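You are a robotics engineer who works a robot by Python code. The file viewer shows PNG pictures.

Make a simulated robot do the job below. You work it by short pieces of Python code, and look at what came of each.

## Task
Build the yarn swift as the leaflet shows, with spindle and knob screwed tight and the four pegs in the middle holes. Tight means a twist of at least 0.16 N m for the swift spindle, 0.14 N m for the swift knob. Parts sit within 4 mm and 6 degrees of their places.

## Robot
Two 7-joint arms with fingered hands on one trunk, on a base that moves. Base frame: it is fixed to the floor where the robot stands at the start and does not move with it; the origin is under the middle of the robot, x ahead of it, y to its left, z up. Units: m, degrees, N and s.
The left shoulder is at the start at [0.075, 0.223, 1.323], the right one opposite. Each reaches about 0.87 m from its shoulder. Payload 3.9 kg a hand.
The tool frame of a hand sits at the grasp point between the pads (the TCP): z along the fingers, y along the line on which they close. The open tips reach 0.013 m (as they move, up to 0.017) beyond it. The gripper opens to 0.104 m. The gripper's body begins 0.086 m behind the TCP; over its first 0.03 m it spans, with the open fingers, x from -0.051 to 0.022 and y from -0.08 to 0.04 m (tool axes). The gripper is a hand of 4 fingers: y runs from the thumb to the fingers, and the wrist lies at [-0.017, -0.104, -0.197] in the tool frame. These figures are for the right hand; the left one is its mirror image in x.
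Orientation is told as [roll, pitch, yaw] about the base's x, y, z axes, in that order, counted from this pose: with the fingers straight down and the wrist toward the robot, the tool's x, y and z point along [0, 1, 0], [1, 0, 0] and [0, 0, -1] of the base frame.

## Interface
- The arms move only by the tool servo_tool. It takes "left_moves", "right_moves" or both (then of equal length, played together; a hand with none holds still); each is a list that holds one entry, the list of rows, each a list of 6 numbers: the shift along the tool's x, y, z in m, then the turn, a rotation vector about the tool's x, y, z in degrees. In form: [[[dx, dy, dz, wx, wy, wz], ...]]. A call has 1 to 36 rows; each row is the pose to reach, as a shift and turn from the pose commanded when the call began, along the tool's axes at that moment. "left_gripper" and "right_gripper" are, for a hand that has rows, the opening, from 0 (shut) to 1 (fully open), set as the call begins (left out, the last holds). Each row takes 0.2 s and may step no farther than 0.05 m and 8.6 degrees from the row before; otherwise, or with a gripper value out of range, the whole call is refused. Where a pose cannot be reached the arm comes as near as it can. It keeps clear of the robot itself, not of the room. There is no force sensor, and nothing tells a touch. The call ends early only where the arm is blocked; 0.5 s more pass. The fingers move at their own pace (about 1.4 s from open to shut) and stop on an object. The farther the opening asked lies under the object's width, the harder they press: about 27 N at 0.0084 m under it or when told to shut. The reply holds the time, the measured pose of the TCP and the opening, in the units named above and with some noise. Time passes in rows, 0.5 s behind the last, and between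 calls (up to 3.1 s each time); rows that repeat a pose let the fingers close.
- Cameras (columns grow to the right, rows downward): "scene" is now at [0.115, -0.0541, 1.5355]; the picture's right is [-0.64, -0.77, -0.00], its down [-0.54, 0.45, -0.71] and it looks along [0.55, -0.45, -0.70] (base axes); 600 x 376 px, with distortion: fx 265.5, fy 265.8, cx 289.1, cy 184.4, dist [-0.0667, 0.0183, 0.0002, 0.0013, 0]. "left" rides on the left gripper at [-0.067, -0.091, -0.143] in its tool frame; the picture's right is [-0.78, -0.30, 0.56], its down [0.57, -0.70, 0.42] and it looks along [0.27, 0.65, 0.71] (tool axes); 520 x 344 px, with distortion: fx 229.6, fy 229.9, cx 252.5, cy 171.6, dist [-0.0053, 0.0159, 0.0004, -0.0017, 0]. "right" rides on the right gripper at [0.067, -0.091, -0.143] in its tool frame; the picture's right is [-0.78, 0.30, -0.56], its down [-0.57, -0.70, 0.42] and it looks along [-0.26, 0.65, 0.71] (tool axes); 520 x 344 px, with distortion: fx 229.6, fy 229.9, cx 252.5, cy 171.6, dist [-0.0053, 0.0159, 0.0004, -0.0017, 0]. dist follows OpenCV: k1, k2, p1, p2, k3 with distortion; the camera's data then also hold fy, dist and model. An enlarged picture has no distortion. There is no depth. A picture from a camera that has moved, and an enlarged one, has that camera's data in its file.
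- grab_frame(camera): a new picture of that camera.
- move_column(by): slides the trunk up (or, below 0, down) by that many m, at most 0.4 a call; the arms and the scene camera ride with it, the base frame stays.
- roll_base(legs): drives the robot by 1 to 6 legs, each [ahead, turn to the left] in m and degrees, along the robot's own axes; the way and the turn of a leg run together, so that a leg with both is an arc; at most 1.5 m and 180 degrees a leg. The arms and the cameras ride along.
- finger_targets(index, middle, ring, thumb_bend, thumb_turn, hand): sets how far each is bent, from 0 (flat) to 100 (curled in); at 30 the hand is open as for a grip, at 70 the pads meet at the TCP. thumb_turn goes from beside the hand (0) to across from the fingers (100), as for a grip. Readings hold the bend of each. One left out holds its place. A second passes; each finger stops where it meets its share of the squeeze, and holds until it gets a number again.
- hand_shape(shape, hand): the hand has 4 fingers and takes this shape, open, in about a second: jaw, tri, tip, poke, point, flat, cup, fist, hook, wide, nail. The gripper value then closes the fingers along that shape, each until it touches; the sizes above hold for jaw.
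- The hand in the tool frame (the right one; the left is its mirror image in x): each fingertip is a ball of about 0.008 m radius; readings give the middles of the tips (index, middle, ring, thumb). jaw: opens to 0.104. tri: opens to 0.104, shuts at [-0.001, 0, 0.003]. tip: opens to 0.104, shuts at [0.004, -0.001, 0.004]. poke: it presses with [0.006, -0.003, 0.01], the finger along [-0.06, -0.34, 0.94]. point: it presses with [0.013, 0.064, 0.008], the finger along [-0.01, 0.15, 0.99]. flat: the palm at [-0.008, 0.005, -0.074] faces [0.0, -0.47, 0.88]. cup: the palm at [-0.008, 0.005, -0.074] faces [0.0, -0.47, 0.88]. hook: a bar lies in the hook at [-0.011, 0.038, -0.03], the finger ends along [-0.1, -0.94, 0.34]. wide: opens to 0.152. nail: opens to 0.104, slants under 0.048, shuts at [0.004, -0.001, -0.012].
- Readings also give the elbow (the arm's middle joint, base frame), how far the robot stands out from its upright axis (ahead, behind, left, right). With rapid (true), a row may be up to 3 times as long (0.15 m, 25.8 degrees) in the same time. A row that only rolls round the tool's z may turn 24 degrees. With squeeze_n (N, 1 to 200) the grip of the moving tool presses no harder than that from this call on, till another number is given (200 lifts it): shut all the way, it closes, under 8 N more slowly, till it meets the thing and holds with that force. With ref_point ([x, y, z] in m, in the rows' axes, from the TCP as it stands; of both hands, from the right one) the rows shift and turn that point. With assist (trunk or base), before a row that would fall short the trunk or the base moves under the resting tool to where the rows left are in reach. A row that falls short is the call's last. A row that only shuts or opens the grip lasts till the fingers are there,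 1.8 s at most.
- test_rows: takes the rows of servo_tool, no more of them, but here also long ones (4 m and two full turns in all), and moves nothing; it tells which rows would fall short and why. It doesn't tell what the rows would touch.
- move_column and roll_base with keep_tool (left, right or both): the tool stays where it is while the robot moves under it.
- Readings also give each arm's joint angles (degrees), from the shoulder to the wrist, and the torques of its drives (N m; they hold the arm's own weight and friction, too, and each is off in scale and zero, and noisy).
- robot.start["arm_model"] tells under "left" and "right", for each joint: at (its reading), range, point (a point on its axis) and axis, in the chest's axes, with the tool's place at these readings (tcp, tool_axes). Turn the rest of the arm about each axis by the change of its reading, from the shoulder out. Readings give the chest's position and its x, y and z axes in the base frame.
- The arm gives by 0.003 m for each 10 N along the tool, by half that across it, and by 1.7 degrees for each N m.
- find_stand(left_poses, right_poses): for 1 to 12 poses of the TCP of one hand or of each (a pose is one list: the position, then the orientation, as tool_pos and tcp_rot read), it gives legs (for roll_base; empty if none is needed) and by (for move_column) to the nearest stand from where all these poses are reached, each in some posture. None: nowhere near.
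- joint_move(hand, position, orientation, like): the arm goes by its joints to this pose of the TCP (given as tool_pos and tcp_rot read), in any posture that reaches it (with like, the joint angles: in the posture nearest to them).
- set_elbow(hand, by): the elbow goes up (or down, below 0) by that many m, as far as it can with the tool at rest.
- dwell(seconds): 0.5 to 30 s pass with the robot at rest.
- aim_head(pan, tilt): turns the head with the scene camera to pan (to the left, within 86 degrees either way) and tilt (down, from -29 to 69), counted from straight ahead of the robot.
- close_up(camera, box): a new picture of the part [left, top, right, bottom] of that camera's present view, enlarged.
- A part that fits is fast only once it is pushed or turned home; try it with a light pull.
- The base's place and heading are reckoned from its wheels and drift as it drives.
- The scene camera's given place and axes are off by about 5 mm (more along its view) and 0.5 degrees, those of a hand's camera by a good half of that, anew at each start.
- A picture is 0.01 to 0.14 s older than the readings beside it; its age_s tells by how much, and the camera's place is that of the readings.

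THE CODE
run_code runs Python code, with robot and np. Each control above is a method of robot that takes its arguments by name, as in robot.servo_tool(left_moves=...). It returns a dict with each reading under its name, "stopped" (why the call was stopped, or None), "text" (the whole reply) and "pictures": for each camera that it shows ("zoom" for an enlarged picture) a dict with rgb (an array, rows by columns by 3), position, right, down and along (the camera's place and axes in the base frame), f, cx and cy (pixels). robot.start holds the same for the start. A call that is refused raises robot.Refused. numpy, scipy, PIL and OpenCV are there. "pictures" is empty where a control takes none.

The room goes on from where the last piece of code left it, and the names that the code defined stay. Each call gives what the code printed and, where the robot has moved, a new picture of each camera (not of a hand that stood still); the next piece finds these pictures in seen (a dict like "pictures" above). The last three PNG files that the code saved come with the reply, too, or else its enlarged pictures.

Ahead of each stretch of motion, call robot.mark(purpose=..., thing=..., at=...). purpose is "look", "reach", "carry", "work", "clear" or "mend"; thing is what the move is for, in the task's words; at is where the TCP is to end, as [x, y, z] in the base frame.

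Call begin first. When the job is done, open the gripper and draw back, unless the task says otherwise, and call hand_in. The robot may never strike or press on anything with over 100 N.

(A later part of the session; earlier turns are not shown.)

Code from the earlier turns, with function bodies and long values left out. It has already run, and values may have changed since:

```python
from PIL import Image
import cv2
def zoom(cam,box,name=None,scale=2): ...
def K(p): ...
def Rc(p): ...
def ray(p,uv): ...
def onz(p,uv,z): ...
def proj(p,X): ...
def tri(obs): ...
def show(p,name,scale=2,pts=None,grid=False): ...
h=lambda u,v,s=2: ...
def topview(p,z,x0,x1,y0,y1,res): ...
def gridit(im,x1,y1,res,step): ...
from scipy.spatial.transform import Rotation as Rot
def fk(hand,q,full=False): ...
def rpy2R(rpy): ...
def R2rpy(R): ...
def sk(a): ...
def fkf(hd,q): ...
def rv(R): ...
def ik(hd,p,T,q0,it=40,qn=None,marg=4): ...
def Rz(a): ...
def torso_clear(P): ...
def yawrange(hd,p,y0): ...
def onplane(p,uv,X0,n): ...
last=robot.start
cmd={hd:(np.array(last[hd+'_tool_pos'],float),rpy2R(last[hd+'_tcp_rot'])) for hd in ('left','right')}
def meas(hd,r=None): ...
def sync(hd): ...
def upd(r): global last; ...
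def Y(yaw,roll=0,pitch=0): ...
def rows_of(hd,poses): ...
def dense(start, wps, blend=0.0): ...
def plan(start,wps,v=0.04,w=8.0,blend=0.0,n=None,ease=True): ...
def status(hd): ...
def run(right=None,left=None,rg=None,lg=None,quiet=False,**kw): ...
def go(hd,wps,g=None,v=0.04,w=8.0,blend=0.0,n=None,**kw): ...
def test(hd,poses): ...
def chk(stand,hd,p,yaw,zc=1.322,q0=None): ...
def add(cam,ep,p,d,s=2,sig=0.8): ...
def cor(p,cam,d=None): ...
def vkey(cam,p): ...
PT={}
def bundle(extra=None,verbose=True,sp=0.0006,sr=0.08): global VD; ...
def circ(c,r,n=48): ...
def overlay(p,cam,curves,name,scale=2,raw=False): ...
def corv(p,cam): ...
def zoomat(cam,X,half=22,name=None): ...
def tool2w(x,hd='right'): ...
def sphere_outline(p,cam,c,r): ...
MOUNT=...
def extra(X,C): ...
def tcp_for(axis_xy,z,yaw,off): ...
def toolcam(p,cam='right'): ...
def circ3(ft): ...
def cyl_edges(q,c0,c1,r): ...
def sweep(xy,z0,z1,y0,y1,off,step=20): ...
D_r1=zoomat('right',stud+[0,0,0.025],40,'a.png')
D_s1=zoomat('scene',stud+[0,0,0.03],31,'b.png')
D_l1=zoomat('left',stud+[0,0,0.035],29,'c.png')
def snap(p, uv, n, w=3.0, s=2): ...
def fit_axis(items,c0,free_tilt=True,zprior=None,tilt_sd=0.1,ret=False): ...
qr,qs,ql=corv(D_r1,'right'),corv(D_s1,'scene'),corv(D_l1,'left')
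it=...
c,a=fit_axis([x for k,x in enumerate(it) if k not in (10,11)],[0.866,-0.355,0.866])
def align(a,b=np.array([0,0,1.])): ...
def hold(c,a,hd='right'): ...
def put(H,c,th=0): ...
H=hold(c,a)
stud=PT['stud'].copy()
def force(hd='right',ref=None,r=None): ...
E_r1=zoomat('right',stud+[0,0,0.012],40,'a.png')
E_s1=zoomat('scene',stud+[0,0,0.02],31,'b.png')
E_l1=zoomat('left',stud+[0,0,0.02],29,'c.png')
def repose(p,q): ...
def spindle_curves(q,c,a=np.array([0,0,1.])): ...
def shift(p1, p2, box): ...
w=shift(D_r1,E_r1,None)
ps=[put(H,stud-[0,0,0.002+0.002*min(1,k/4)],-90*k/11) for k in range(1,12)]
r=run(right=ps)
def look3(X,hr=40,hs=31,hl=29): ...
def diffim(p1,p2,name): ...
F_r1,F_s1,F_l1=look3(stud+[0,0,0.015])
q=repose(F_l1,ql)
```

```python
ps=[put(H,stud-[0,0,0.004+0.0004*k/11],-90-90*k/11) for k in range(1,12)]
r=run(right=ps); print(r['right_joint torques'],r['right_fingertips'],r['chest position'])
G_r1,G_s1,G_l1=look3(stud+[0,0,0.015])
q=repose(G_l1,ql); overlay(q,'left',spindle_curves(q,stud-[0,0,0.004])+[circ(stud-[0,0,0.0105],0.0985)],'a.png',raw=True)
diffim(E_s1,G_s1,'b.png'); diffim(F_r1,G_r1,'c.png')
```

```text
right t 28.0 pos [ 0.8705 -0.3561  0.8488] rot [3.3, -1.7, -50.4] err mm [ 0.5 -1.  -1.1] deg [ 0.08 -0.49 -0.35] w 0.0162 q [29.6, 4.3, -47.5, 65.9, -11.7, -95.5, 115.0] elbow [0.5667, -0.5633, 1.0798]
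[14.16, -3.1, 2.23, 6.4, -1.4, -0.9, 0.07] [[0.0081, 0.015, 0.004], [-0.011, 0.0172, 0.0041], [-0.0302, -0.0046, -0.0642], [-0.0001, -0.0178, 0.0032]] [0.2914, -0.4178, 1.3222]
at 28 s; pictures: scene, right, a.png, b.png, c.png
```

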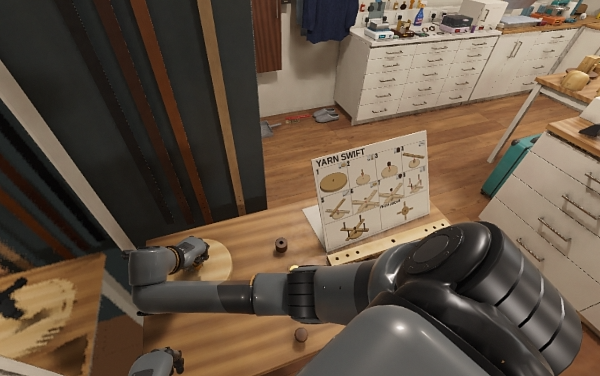

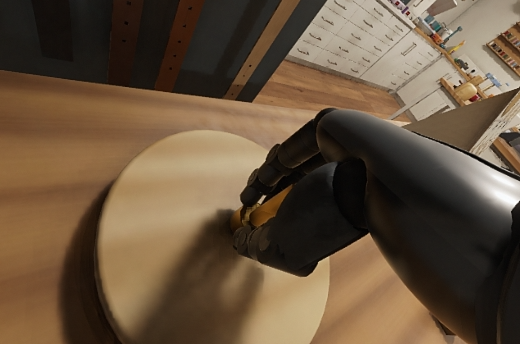

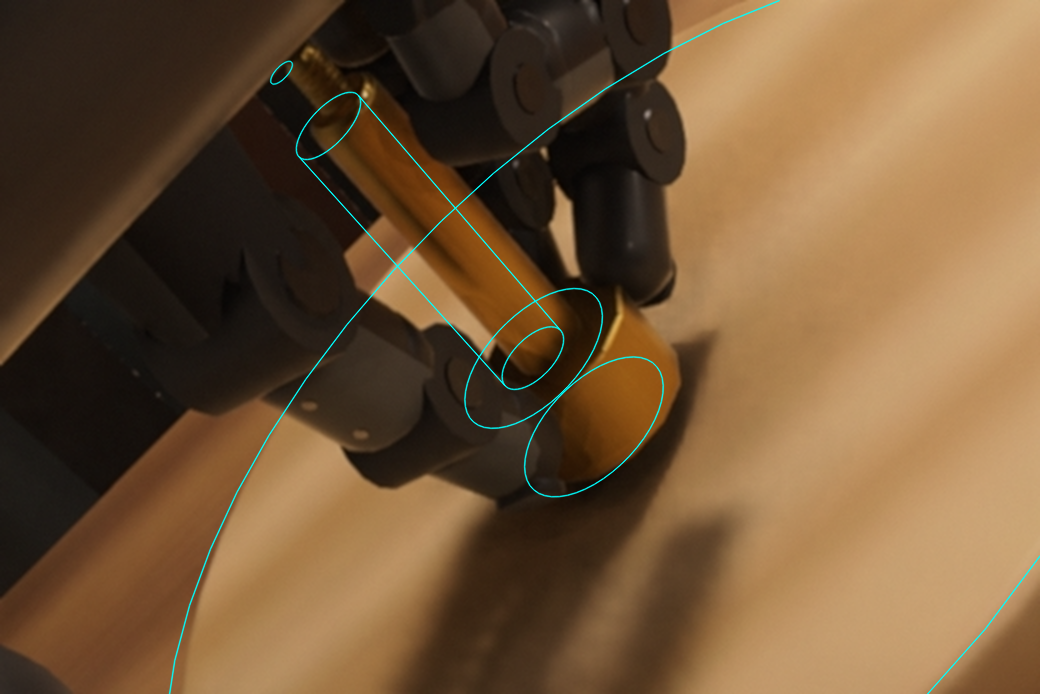

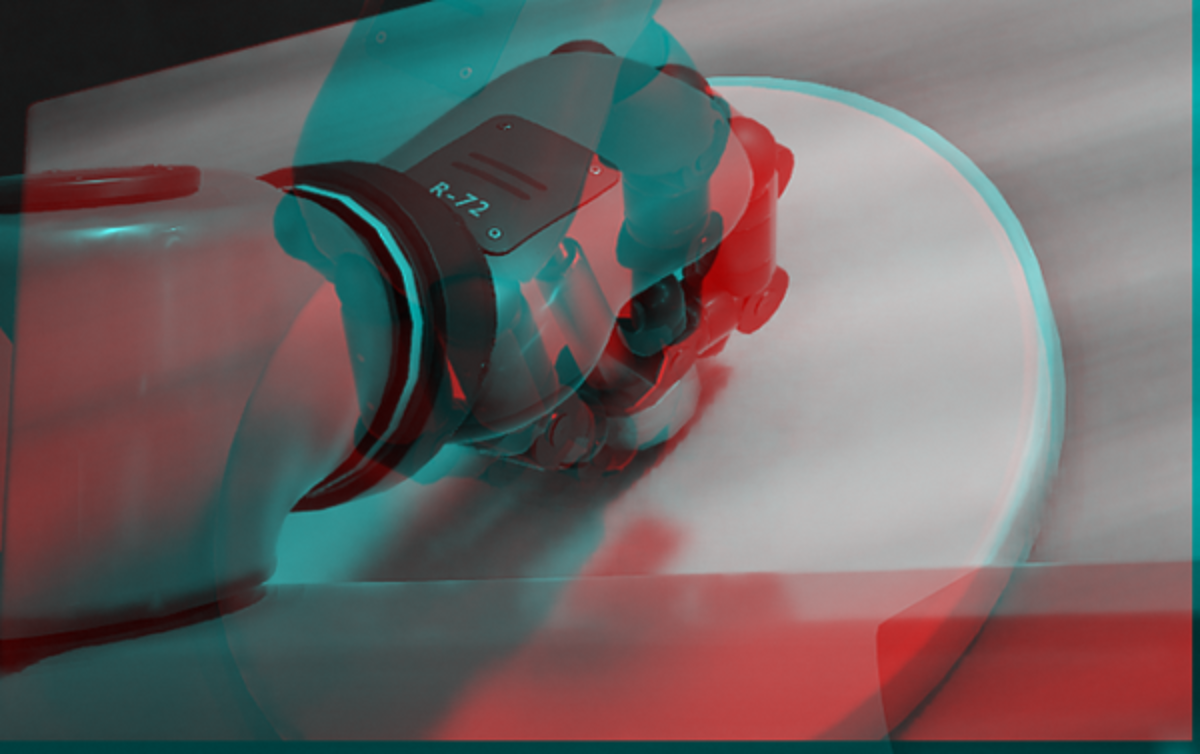

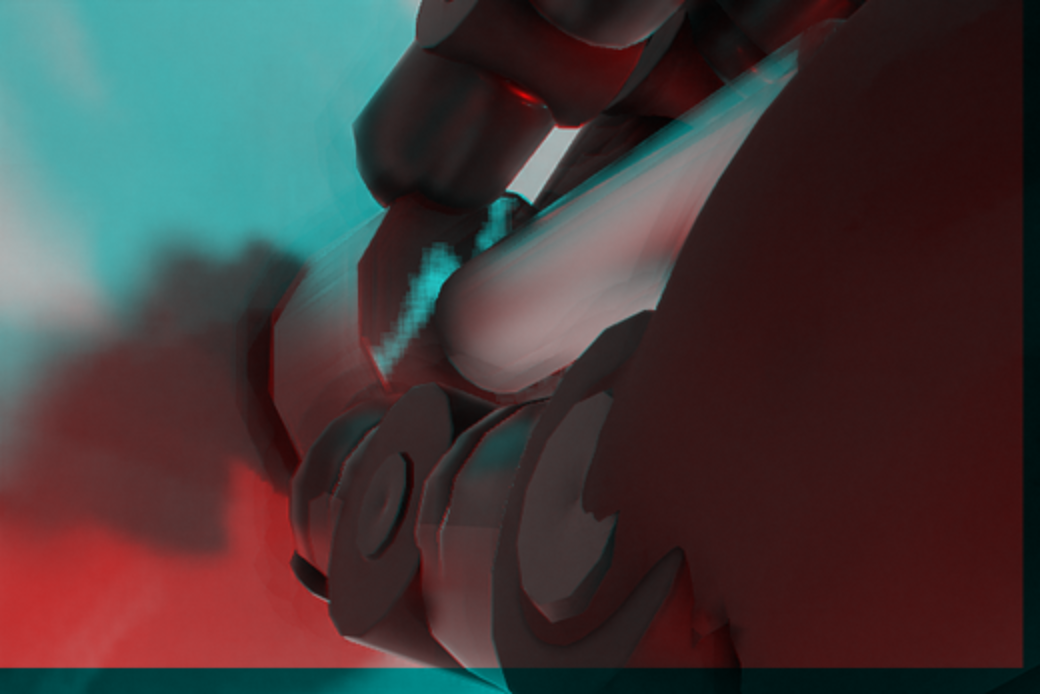

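```python
BIAS=np.array([0.0003,-0.0010,0.0]); OFF=np.array([-0.0018,0.0])
p,R=cmd['right']; ax=(p+R@np.array([-0.0024,0.0002,0.004]))[:2]; print(ax)
def ease(n): 
    w=np.ones(n); w[0]=0.5; w[-1]=0.4; w[-2]=0.8; return np.cumsum(w)/w.sum()
zg=0.849
ps=[cmd['right']]+[tcp_for(ax,zg,-50+180*s,OFF) for s in ease(11)]
r=run(right=ps,rg=0.37,rapid=True); print(r['right_fingertips'])
H_r1,H_s1,H_l1=look3(stud+[0,0,0.02])
show(H_l1,'a.png');show(H_s1,'b.png');show(H_r1,'c.png')
```

```text
[ 0.8685 -0.3568]
right t 32.0 pos [ 0.8684 -0.3602  0.8513] rot [0.0, 0.2, 129.9] err mm [ 1.3 -2.3  2.3] deg [-0.15 -0.13 -0.1 ] w 0.0378 q [57.3, 27.3, -66.7, 52.1, 107.9, -70.5, -94.0] elbow [0.6866, -0.6127, 1.1964]
[[0.009, 0.0274, 0.0038], [-0.0106, 0.0269, 0.0033], [-0.0298, -0.0065, -0.0538], [0.0002, -0.0277, 0.0035]]
at 32 s; pictures: scene, right, a.png, b.png, c.png
```

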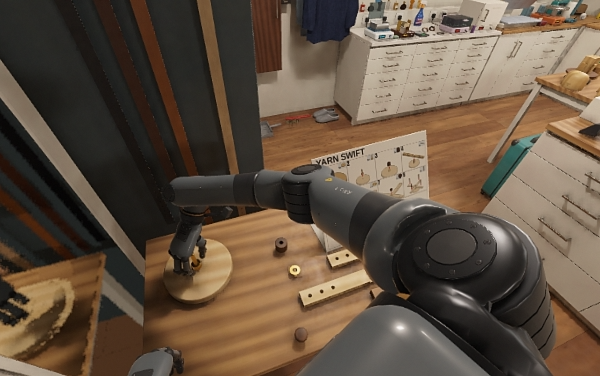

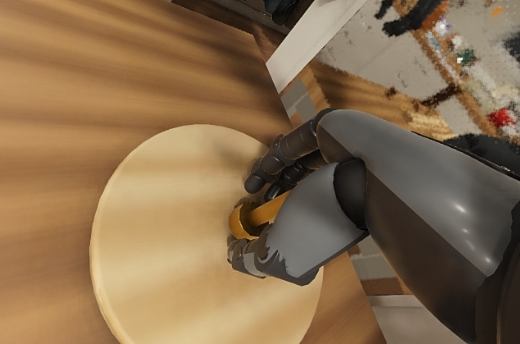

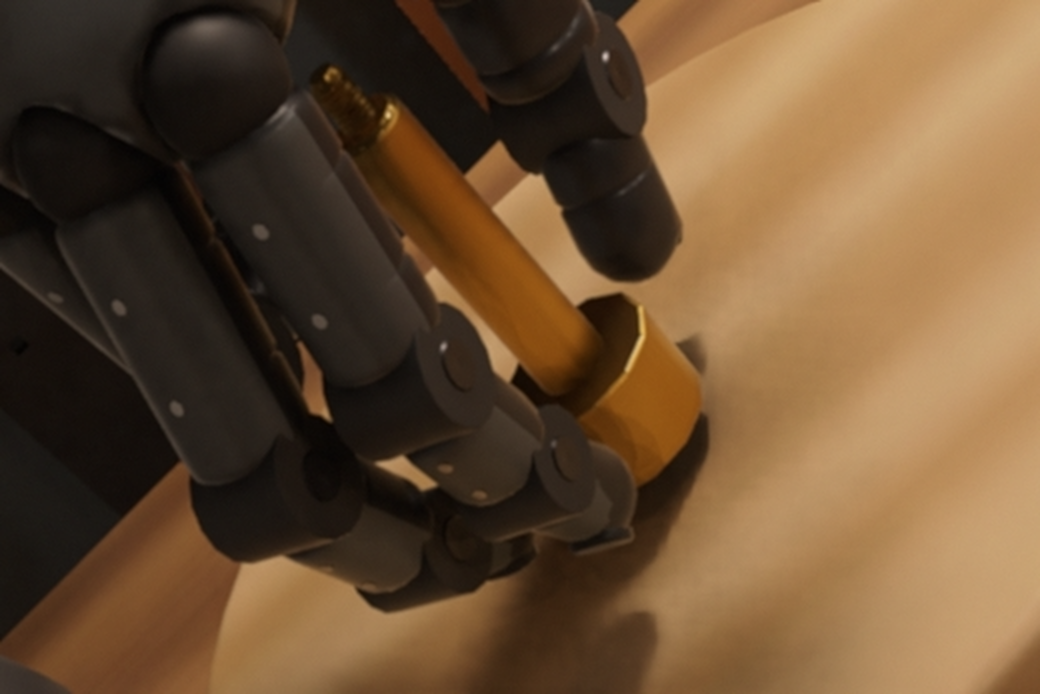

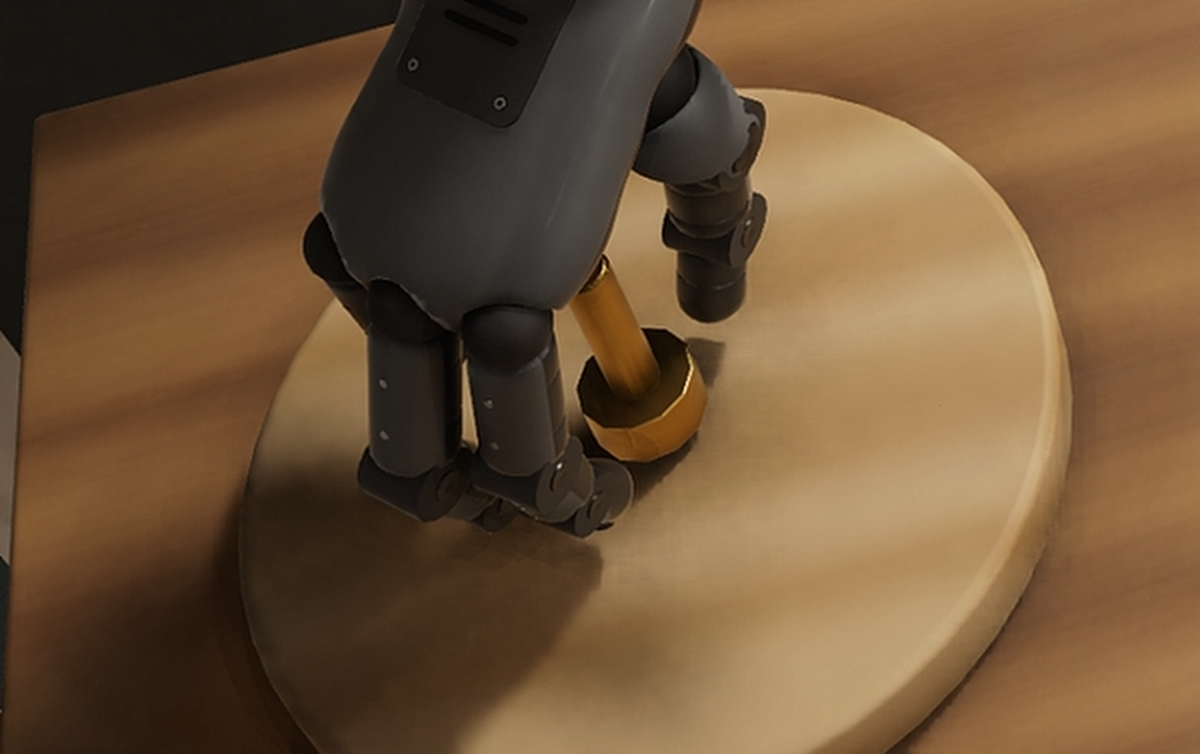

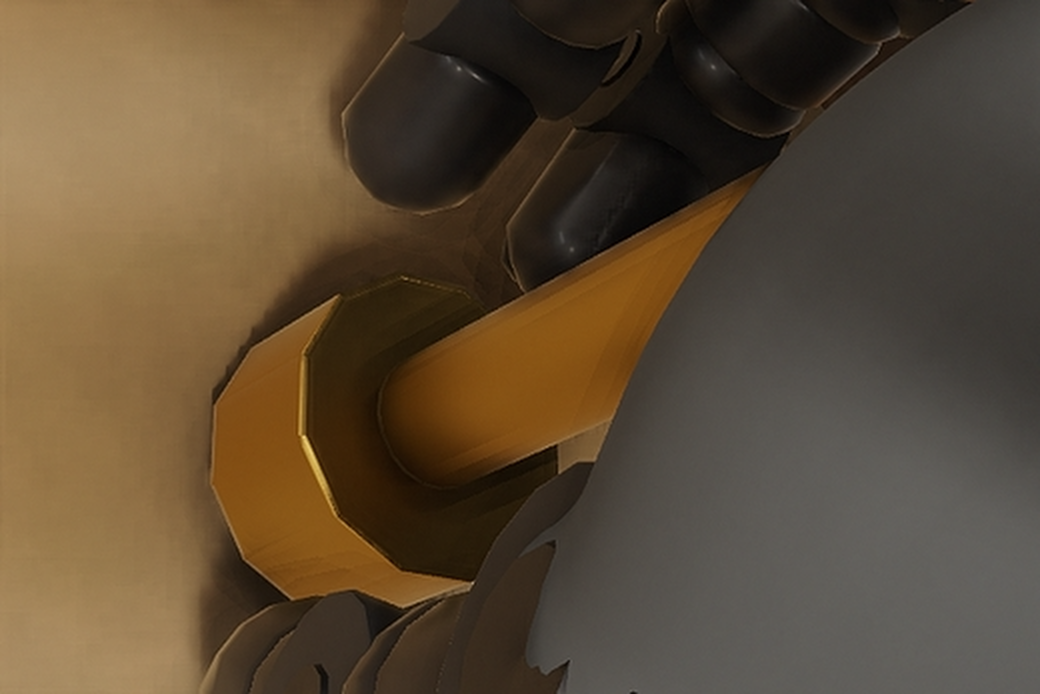

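```python
def regshift(p1,p2,box):
    # shift (px of p2) of the static patch 'box' (2x coords of p2) from p1 to p2
    w=shift(p1,p2,None); x0,y0,x1,y1=[int(v/2) for v in box]
    g=lambda im:cv2.GaussianBlur(cv2.cvtColor(im,cv2.COLOR_RGB2GRAY).astype(np.float32),(0,0),0.8)
    A=g(w)[y0:y1,x0:x1];B=g(p2['rgb'])[y0:y1,x0:x1]
    try:
        cc,M=cv2.findTransformECC(A,B,np.eye(2,3,dtype=np.float32),cv2.MOTION_TRANSLATION,(3,100,1e-6),None,1); return M[:,2],cc
    except Exception as e: return None
print(regshift(E_s1,H_s1,(10,70,200,300)),regshift(D_s1,H_s1,(10,70,200,300)),regshift(E_l1,H_l1,(6,300,50,400)),regshift(E_l1,H_l1,(60,560,180,680)))
ql2,qs2,qr2=repose(H_l1,ql),repose(H_s1,qs),corv(H_r1,'right')
it=[(qr2,snap(H_r1,uv,(0.48,0.88)),'e',0.006,0) for uv in [(450,336),(500,306),(600,250),(700,196)]]
it+=[(qr2,snap(H_r1,uv,(0.4,0.9)),'e',0.006,0) for uv in [(520,459),(590,428)]]
it+=[(ql2,snap(H_l1,uv,(0.77,-0.64)),'e',0.006,0) for uv in [(420,126),(470,184),(520,243),(560,290),(440,287),(480,331)]]
it+=[(qs2,snap(H_s1,uv,(0.92,-0.4),2),'e',0.006,0) for uv in [(620,290),(635,320),(583,330)]]
it+=[(qr2,h(*uv),'c',0.0137,0) for uv in [(213,401),(211,481),(241,556),(292,600)]]+[(qr2,h(*uv),'c',0.0134,0.016) for uv in [(305,353),(304,435),(335,514),(401,277),(337,296)]]
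it+=[(ql2,h(*uv),'c',0.0137,0) for uv in [(700,378),(701,410),(685,446)]]+[(ql2,h(*uv),'c',0.0134,0.016) for uv in [(639,305),(641,336),(625,373)]]
it+=[(qs2,h(*uv),'c',0.0137,0) for uv in [(707,399),(699,428),(677,451),(648,461)]]+[(qs2,h(*uv),'c',0.0134,0.016) for uv in [(693,364),(686,394),(662,417),(632,428),(602,425)]]
c,a=fit_axis(it,[0.868,-0.358,0.835])
print('depth on stud mm',(stud[2]-c[2])*1000,'xy',c[:2], 'meas tool',tool2w([0,0,0]),'cam-derived',H_r1['position']-cmd['right'][1]@MOUNT['right'][0])
it2=[(qr,h(*uv),'c',0.0038,0) for uv in [(322,447),(335,482),(352,491)]]+[(ql,h(*uv),'c',0.0038,0) for uv in [(719,540),(708,558),(688,567)]]+[(qs,h(*uv),'c',0.0038,0) for uv in [(666,452),(650,468)]]
fit_axis(it2,stud-[0,0,0.01],free_tilt=False)
```

```text
(array([1.0864, 0.3741], dtype=float32), 0.9902545497952447) (array([0.9408, 0.4689], dtype=float32), 0.9842859578069165) (array([ 1.2821, -0.9129], dtype=float32), 0.9492642200981752) (array([-25.4393,  24.4137], dtype=float32), 0.8772158793836494)
axis pt [ 0.8703 -0.3584  0.8319] +- [0.17 0.22 0.22] tilt deg [ 0.47 -0.28] +- [0.27 0.36] res [-1.1 -0.6 -0.1  0.2  0.5 -1.4  0.6  0.2  0.5  0.6  6.   4.2 -0.2 -0.2 -0.3 -0.1 -1.5 -0.3 -0.5 -0.4 -1.1  0.7 -1.1  1.1  1.3  0.   0.3  1.6 -0.3
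 -0.3  0.4  0.9  1.2  0.4  1.3  1.9  1.3  0.7  0.1  0.1 -0. ]
depth on stud mm 6.828547793706452 xy [ 0.8703 -0.3584] meas tool [ 0.8684 -0.3602  0.8513] cam-derived [ 0.8693 -0.3578  0.8498]
axis pt [ 0.8681 -0.3547  0.828 ] +- [0.22 0.26 0.33] tilt deg [-0. -0.] +- [0. 0.] res [-0.5 -0.4  0.3  1.3  0.5 -0.8 -0.2  0.3 -0.  -0. ]
at 32 s; pictures: none, as the robot has not moved
```

```python
def stroke(ax,z,dz,y0=130,y1=-50,n=13,sq=18,off=None):
    off=OFF if off is None else off
    ps=[cmd['right']]+[tcp_for(ax,z-dz*min(1,0.35+0.65*s),y0+(y1-y0)*s,off) for s in ease(n)]
    return run(right=ps,rg=0.0,rapid=True,squeeze_n=sq)
def back(ax,z,y0=-50,y1=130,n=11,g=0.37,off=None):
    off=OFF if off is None else off
    z0=cmd['right'][0][2]
    ps=[cmd['right']]+[tcp_for(ax,z0+(z-z0)*s,y0+(y1-y0)*s,off) for s in ease(n)]
    return run(right=ps,rg=g,rapid=True)
ax=np.array([0.8695,-0.3575])
robot.mark(purpose='work',thing='swift spindle',at=[0.8695,-0.3575,0.844])
run(right=[tcp_for(ax,0.845,130,OFF)])
r=stroke(ax,0.845,0.0016); print(r['right_fingertips'],r['right_joint torques'])
I_r1,I_s1,I_l1=look3(stud+[0,0,0.02])
r=back(ax,0.8442)
J_r1,J_s1,J_l1=look3(stud+[0,0,0.02])
diffim(H_l1,J_l1,'a.png');diffim(H_s1,J_s1,'b.png');show(I_r1,'c.png')
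```

```text
right t 32.5 pos [ 0.8673 -0.3591  0.8448] rot [0.1, 0.3, 129.8] err mm [-0.8 -0.4 -0.2] deg [-0.29 -0.12 -0.2 ] w 0.0378 q [57.2, 26.4, -66.6, 50.6, 107.8, -70.5, -94.6] elbow [0.6885, -0.605, 1.1944]
right t 36.7 pos [ 0.8725 -0.3578  0.8447] rot [0.2, -0.2, -50.2] err mm [ 1.6 -1.5  1.3] deg [-0.03 -0.28 -0.2 ] w 0.0163 q [32.4, 5.0, -49.1, 63.6, -5.9, -96.2, 114.3] elbow [0.5796, -0.5587, 1.087]
[[0.009, 0.0139, 0.0041], [-0.0108, 0.0156, 0.0036], [-0.0304, -0.0052, -0.0655], [0.0, -0.0187, 0.0032]] [12.05, -1.36, 3.13, 4.88, -0.84, -0.68, 0.05]
right t 40.7 pos [ 0.8695 -0.3601  0.8442] rot [-0.3, 0.0, 129.7] err mm [ 1.4 -1.4  0. ] deg [ 0.19 -0.23 -0.3 ] w 0.0371 q [57.6, 26.9, -67.8, 50.8, 109.3, -69.7, -95.0] elbow [0.6865, -0.6092, 1.1977]
at 41 s; pictures: scene, right, a.png, b.png, c.png
```

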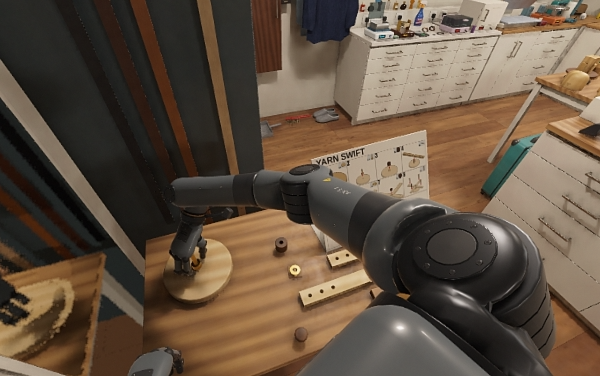

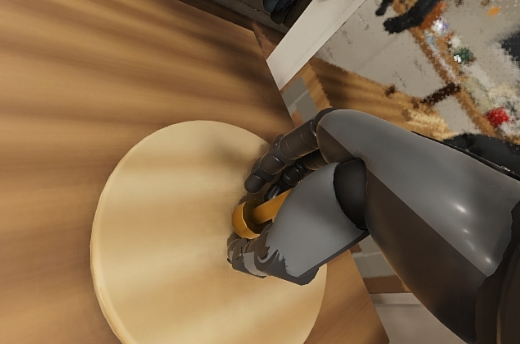

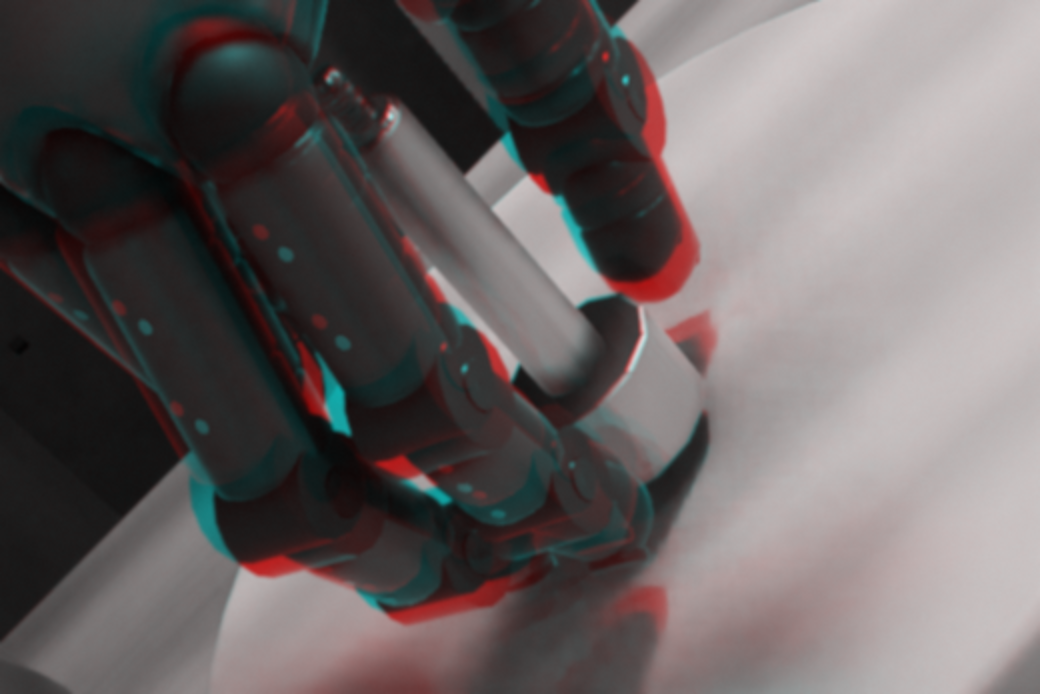

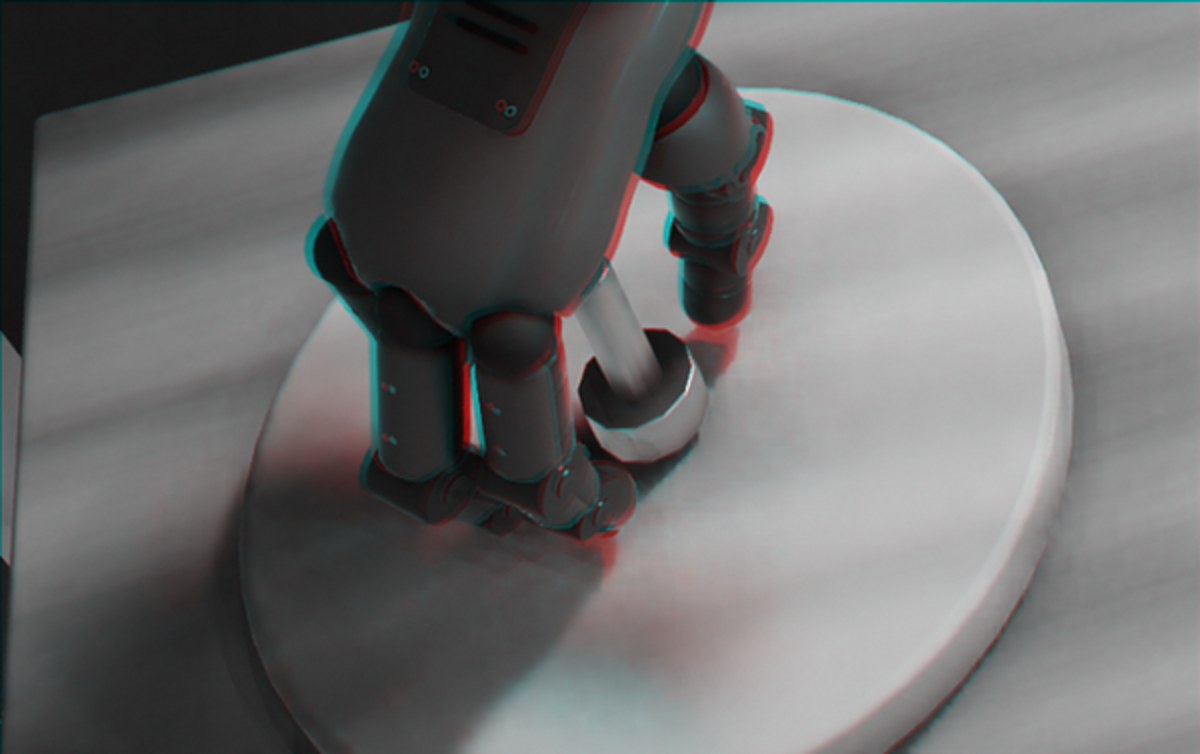

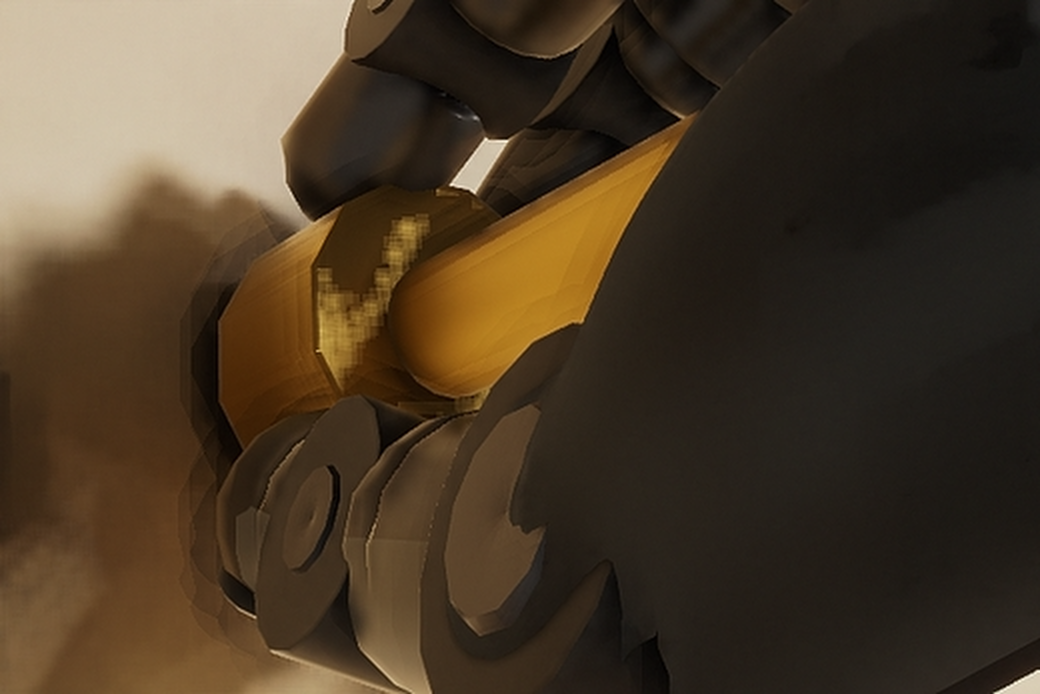

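```python
def sink(p1,p2,box,X,bg=((660,5,830,90),(195,590,260,690))):
    q=repose(p2,ql); d,cc=regshift(p1,p2,box); b=[regshift(p1,p2,x) for x in bg]
    dz=proj(q,np.array(X)-[0,0,0.001])-proj(q,X)
    print('shift',d,round(cc,3),'bg',b,'px/mm down',dz,'=> mm',(d@dz)/(dz@dz))
sink(H_l1,J_l1,(570,285,720,440),[0.87,-0.358,0.845])
sink(H_l1,J_l1,(355,85,420,150),[0.87,-0.358,0.895])
a=np.hstack([H_l1['rgb'][20:260,140:370],J_l1['rgb'][20:260,140:370]]); Image.fromarray(cv2.resize(a,None,fx=3,fy=3,interpolation=cv2.INTER_CUBIC)).save('a.png')
print(H_l1['cx'],J_l1['cx'],H_l1['cy'],J_l1['cy'])
```

```text
shift [0.4034 2.2668] 0.817 bg [(array([-0.322 , -0.4197], dtype=float32), 0.9914749853422977), (array([-0.438 , -0.6489], dtype=float32), 0.9829192108182623)] px/mm down [1.883 2.163] => mm 0.6885314581261253
shift [1.2103 1.2345] 0.98 bg [(array([-0.322 , -0.4197], dtype=float32), 0.9914749853422977), (array([-0.438 , -0.6489], dtype=float32), 0.9829192108182623)] px/mm down [2.2418 2.5752] => mm 0.5054483989512328
374.6 374.6 685.0 685.0
at 41 s; pictures: a.png
```

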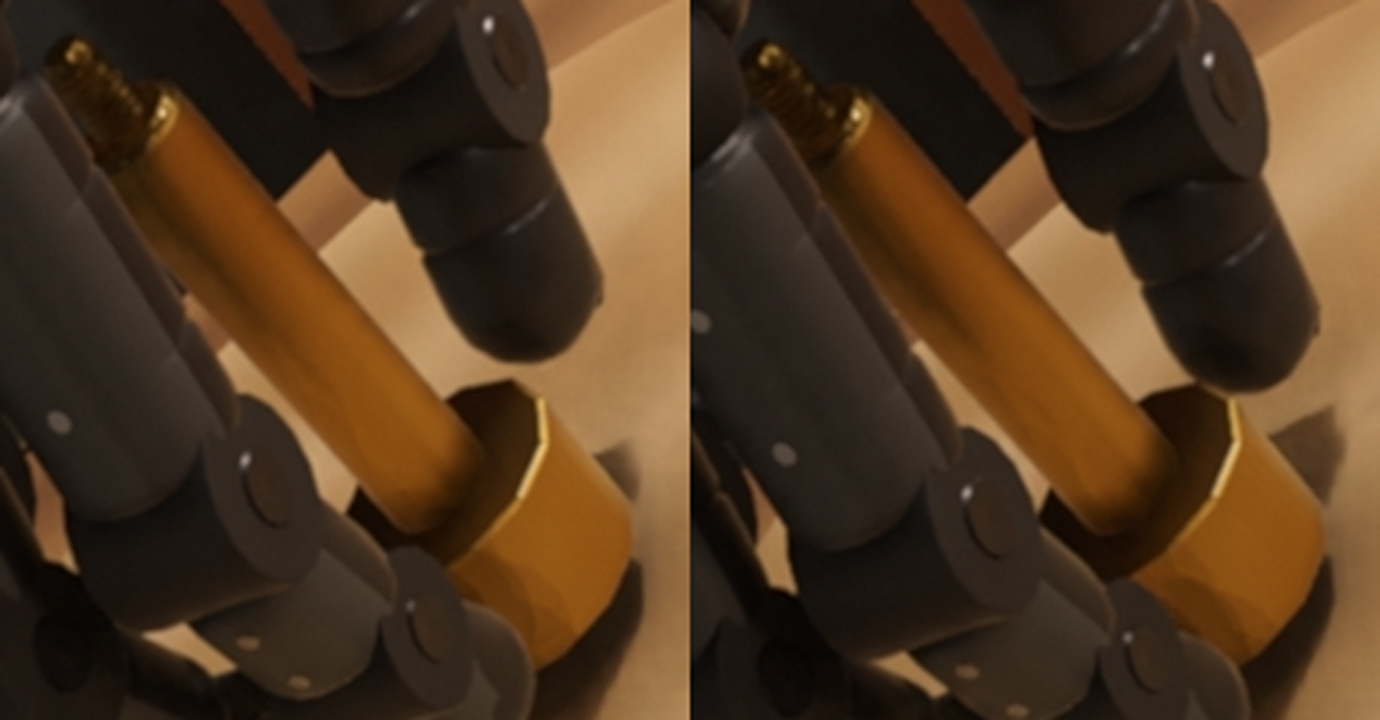

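```python
def disc_polar(p,q,c):
    q=repose(p,q); rr=np.linspace(0.055,0.09,24); aa=np.radians(np.arange(0,360,0.5))
    P=np.array(c)+np.stack([np.outer(rr,np.cos(aa)),np.outer(rr,np.sin(aa)),np.zeros((len(rr),len(aa)))],-1)
    uv=proj(q,P.reshape(-1,3)).reshape(len(rr),len(aa),2).astype(np.float32)
    im=cv2.remap(p['rgb'].astype(np.float32),uv[...,0],uv[...,1],cv2.INTER_LINEAR); g=im[...,2]/(im[...,0]+1)
    return g
def disc_turn(p1,p2,c=(0.870,-0.358,0.828)):
    A=disc_polar(p1,qs,c);B=disc_polar(p2,qs,c); idx=np.arange(440,700)%720; sc_=[]
    hp=lambda g:cv2.GaussianBlur(g,(0,0),1.5)-cv2.GaussianBlur(g,(0,0),14)
    A=hp(A);B=hp(B); ks=np.arange(-360,361)
    for k in ks:
        a=A[:,(idx-k)%720].ravel();b=B[:,idx].ravel(); sc_.append(np.corrcoef(a,b)[0,1])
    i=int(np.nanargmax(sc_)); return ks[i]*0.5,round(sc_[i],2)
print(disc_turn(H_s1,J_s1))
def sinkv(p1,p2,box=(350,80,430,165),X=(0.87,-0.358,0.895)):
    q=repose(p2,ql); d,cc=regshift(p1,p2,box); b=regshift(p1,p2,(660,5,830,90))[0]
    dz=proj(q,np.array(X)-[0,0,0.001])-proj(q,X); return round(float(((d-b)@dz)/(dz@dz)),2),round(cc,2)
prev=(J_r1,J_s1,J_l1); z=0.8442; HIST=[prev]
for k in range(3):
    r=stroke(ax,z,0.0009)
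    if r['stopped']: break
    z=max(z-0.0007,0.8420)
    r=back(ax,z)
    if r['stopped']: break
    now=look3(stud+[0,0,0.02]); HIST.append(now)
    s=sinkv(prev[2],now[2]); t=disc_turn(prev[1],now[1]); print('== sink',s,'disc turn',t); prev=now
    if s[0]<0.35 or abs(t[0])>4: break
diffim(J_l1,now[2],'a.png');diffim(J_s1,now[1],'b.png');show(now[0],'c.png')
```

```text
(np.float64(-1.5), np.float64(0.94))
right t 45.0 pos [ 0.8713 -0.3572  0.8434] rot [0.4, -0.2, -50.2] err mm [ 0.4 -0.9  0.1] deg [ 0.1  -0.44 -0.2 ] w 0.0163 q [32.1, 5.0, -48.9, 63.8, -6.4, -96.0, 114.3] elbow [0.5778, -0.5603, 1.0882]
right t 49.0 pos [ 0.8699 -0.3587  0.8449] rot [-0.2, 0.0, 129.8] err mm [ 1.8 -0.   1.4] deg [ 0.13 -0.15 -0.2 ] w 0.0375 q [57.8, 26.4, -68.1, 49.7, 109.7, -69.8, -95.7] elbow [0.6873, -0.6019, 1.2016]
== sink (0.57, 0.99) disc turn (np.float64(-1.0), np.float64(0.98))
right t 53.2 pos [ 0.8727 -0.3567  0.8442] rot [0.3, 0.2, -50.3] err mm [ 1.8 -0.4  1.6] deg [ 0.35 -0.1  -0.3 ] w 0.0171 q [32.7, 5.6, -49.8, 63.8, -4.8, -95.9, 114.9] elbow [0.5819, -0.5658, 1.0869]
right t 57.3 pos [ 0.868  -0.3602  0.8436] rot [-0.3, 0.0, 130.2] err mm [-0.1 -1.5  0.8] deg [ 0.19 -0.23  0.2 ] w 0.0392 q [57.8, 26.6, -68.0, 50.2, 109.6, -70.0, -95.7] elbow [0.6894, -0.6075, 1.1973]
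== sink (0.55, 0.99) disc turn (np.float64(0.5), np.float64(0.97))
right t 61.4 pos [ 0.8733 -0.3566  0.8428] rot [0.4, -0.3, -50.2] err mm [ 2.4 -0.3  0.9] deg [ 0.03 -0.5  -0.2 ] w 0.0179 q [32.9, 5.6, -50.1, 63.6, -4.9, -96.0, 115.0] elbow [0.5823, -0.5593, 1.0855]
right t 65.5 pos [ 0.868  -0.3589  0.8433] rot [-0.5, 0.0, 130.1] err mm [-0.1 -0.2  1.2] deg [ 0.32 -0.38  0.1 ] w 0.0394 q [58.0, 26.6, -68.7, 50.0, 110.2, -69.4, -96.0] elbow [0.6875, -0.6093, 1.1992]
== sink (0.76, 0.97) disc turn (np.float64(0.5), np.float64(0.95))
at 66 s; pictures: scene, a.png, b.png, c.png
```

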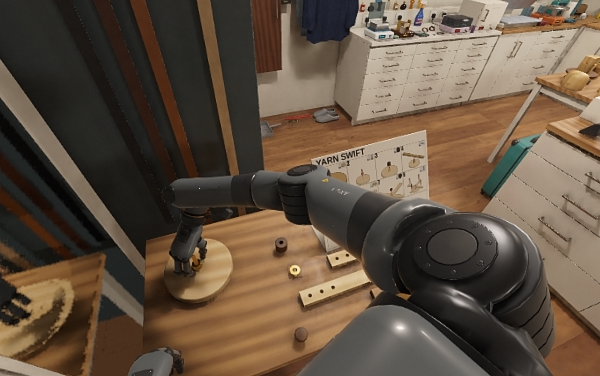

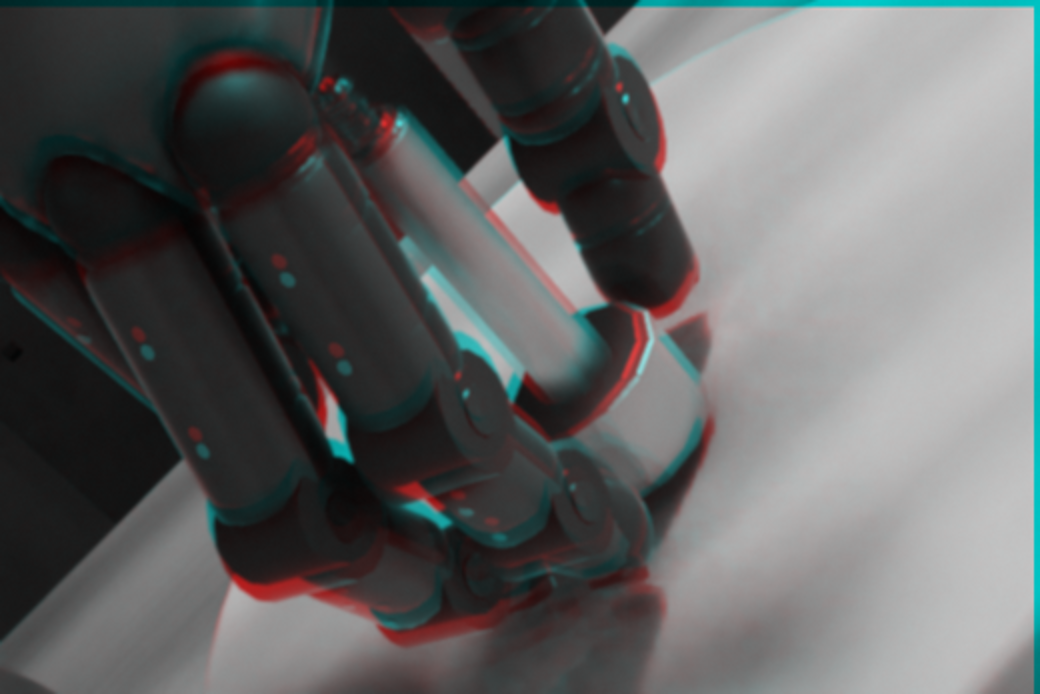

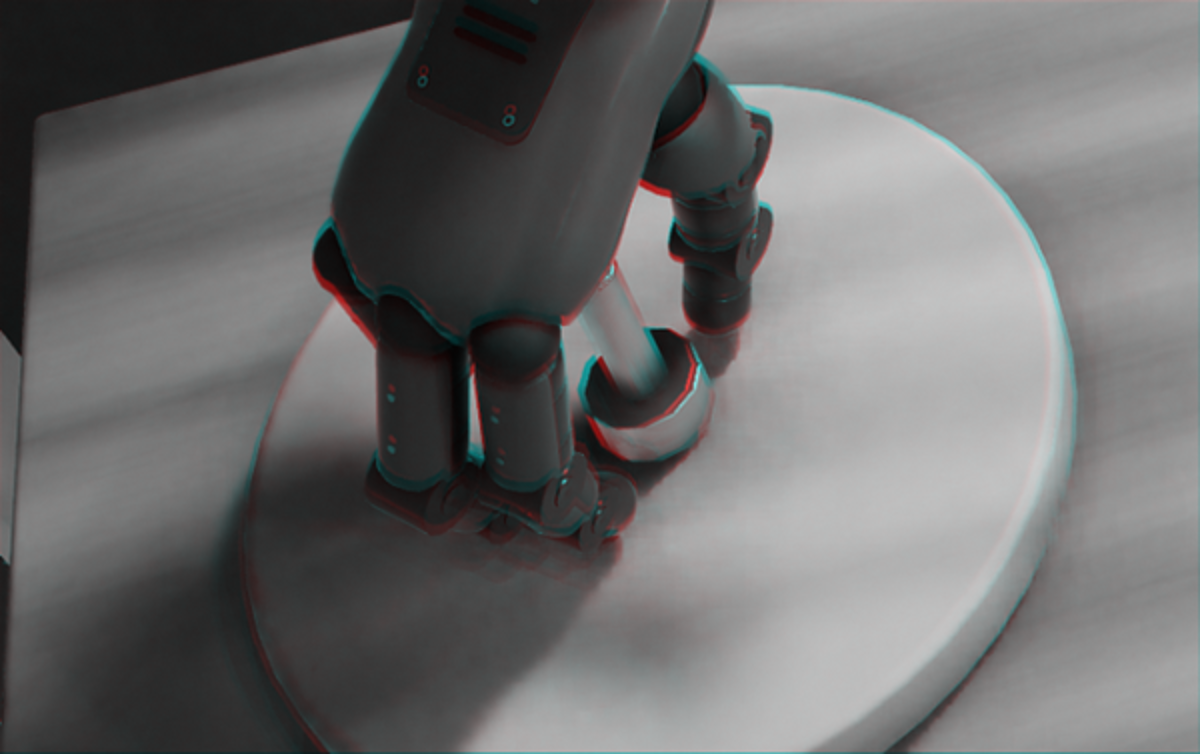

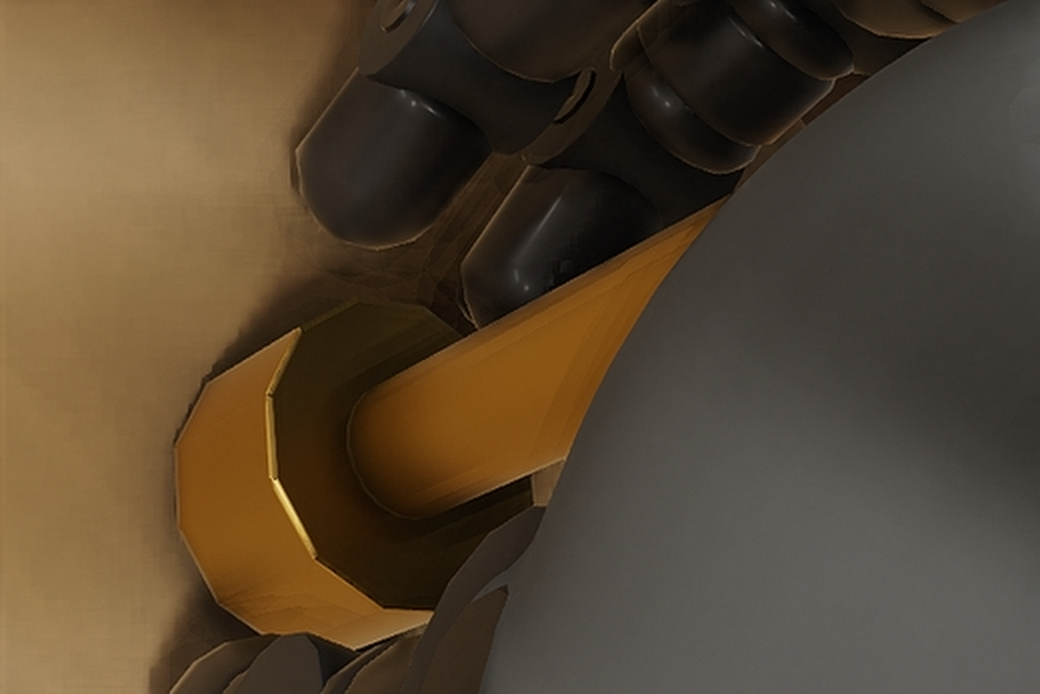

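```python
for k in range(3):
    r=stroke(ax,z,0.0009); print(r['right_fingertips'],r['right_joint torques'])
    if r['stopped']: break
    endv=look3(stud+[0,0,0.02])
    z=max(z-0.0007,0.8418)
    r=back(ax,z)
    if r['stopped']: break
    now=look3(stud+[0,0,0.02]); HIST.append(now)
    s=sinkv(prev[2],now[2]); t=disc_turn(prev[1],now[1]); print('== sink',s,'disc turn',t); pp=prev; prev=now
    if s[0]<0.4 or abs(t[0])>4: break
diffim(pp[2],now[2],'a.png');diffim(pp[1],now[1],'b.png');show(now[0],'c.png')
```

```text
right t 69.8 pos [ 0.8726 -0.3569  0.8428] rot [0.4, -0.5, -50.0] err mm [ 1.7 -0.6  1.6] deg [-0.13 -0.63  0.  ] w 0.0174 q [33.0, 6.1, -50.9, 64.0, -4.4, -96.1, 115.4] elbow [0.584, -0.5635, 1.0879]
[[0.0077, 0.0131, 0.0035], [-0.0111, 0.0158, 0.0043], [-0.0305, -0.0041, -0.0655], [-0.0003, -0.0191, 0.0019]] [16.46, -3.11, 3.39, 6.67, -1.67, 0.37, 0.21]
right t 73.6 pos [ 0.8693 -0.3599  0.8429] rot [-0.2, 0.0, 129.9] err mm [ 1.2 -1.2  1.1] deg [ 0.13 -0.15 -0.1 ] w 0.0404 q [57.9, 26.6, -68.5, 50.0, 110.1, -69.6, -95.7] elbow [0.6862, -0.6073, 1.1961]
== sink (0.72, 0.97) disc turn (np.float64(-1.0), np.float64(0.99))
right t 77.7 pos [ 0.8731 -0.3561  0.8406] rot [0.4, -0.1, -50.2] err mm [ 2.2  0.2 -0.3] deg [ 0.18 -0.37 -0.2 ] w 0.0186 q [32.7, 5.4, -49.9, 63.3, -5.0, -95.8, 115.0] elbow [0.5829, -0.5616, 1.089]
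[[0.0084, 0.0157, 0.0041], [-0.011, 0.017, 0.0032], [-0.0302, -0.0053, -0.0643], [0.0, -0.0181, 0.0032]] [13.26, -1.47, 3.51, 5.71, -1.5, -0.7, 0.07]
right t 81.8 pos [ 0.869  -0.3583  0.8416] rot [-0.3, 0.0, 130.1] err mm [ 0.9  0.4 -0.2] deg [ 0.19 -0.23  0.1 ] w 0.0394 q [58.1, 25.9, -68.6, 48.9, 110.0, -69.8, -96.2] elbow [0.6871, -0.603, 1.2014]
== sink (0.66, 0.98) disc turn (np.float64(0.5), np.float64(0.99))
right t 85.7 pos [ 0.8724 -0.3561  0.8418] rot [0.3, -0.3, -50.4] err mm [1.5 0.2 0.9] deg [-0.04 -0.42 -0.4 ] w 0.0189 q [33.0, 5.8, -50.5, 63.5, -4.3, -95.9, 115.5] elbow [0.5815, -0.5637, 1.0882]
[[0.0073, 0.0154, 0.0037], [-0.0109, 0.0167, 0.0025], [-0.0295, -0.0049, -0.064], [0.0002, -0.0179, 0.0009]] [12.94, -1.64, 3.51, 5.79, -1.28, -0.65, 0.07]
right t 89.8 pos [ 0.8692 -0.3607  0.8427] rot [-0.2, 0.1, 129.9] err mm [ 1.1 -2.   0.9] deg [ 0.05 -0.22 -0.1 ] w 0.04 q [58.2, 26.4, -68.9, 49.7, 110.4, -69.5, -95.7] elbow [0.6858, -0.6064, 1.1972]
== sink (0.82, 0.99) disc turn (np.float64(0.5), np.float64(0.98))
at 90 s; pictures: scene, a.png, b.png, c.png
```

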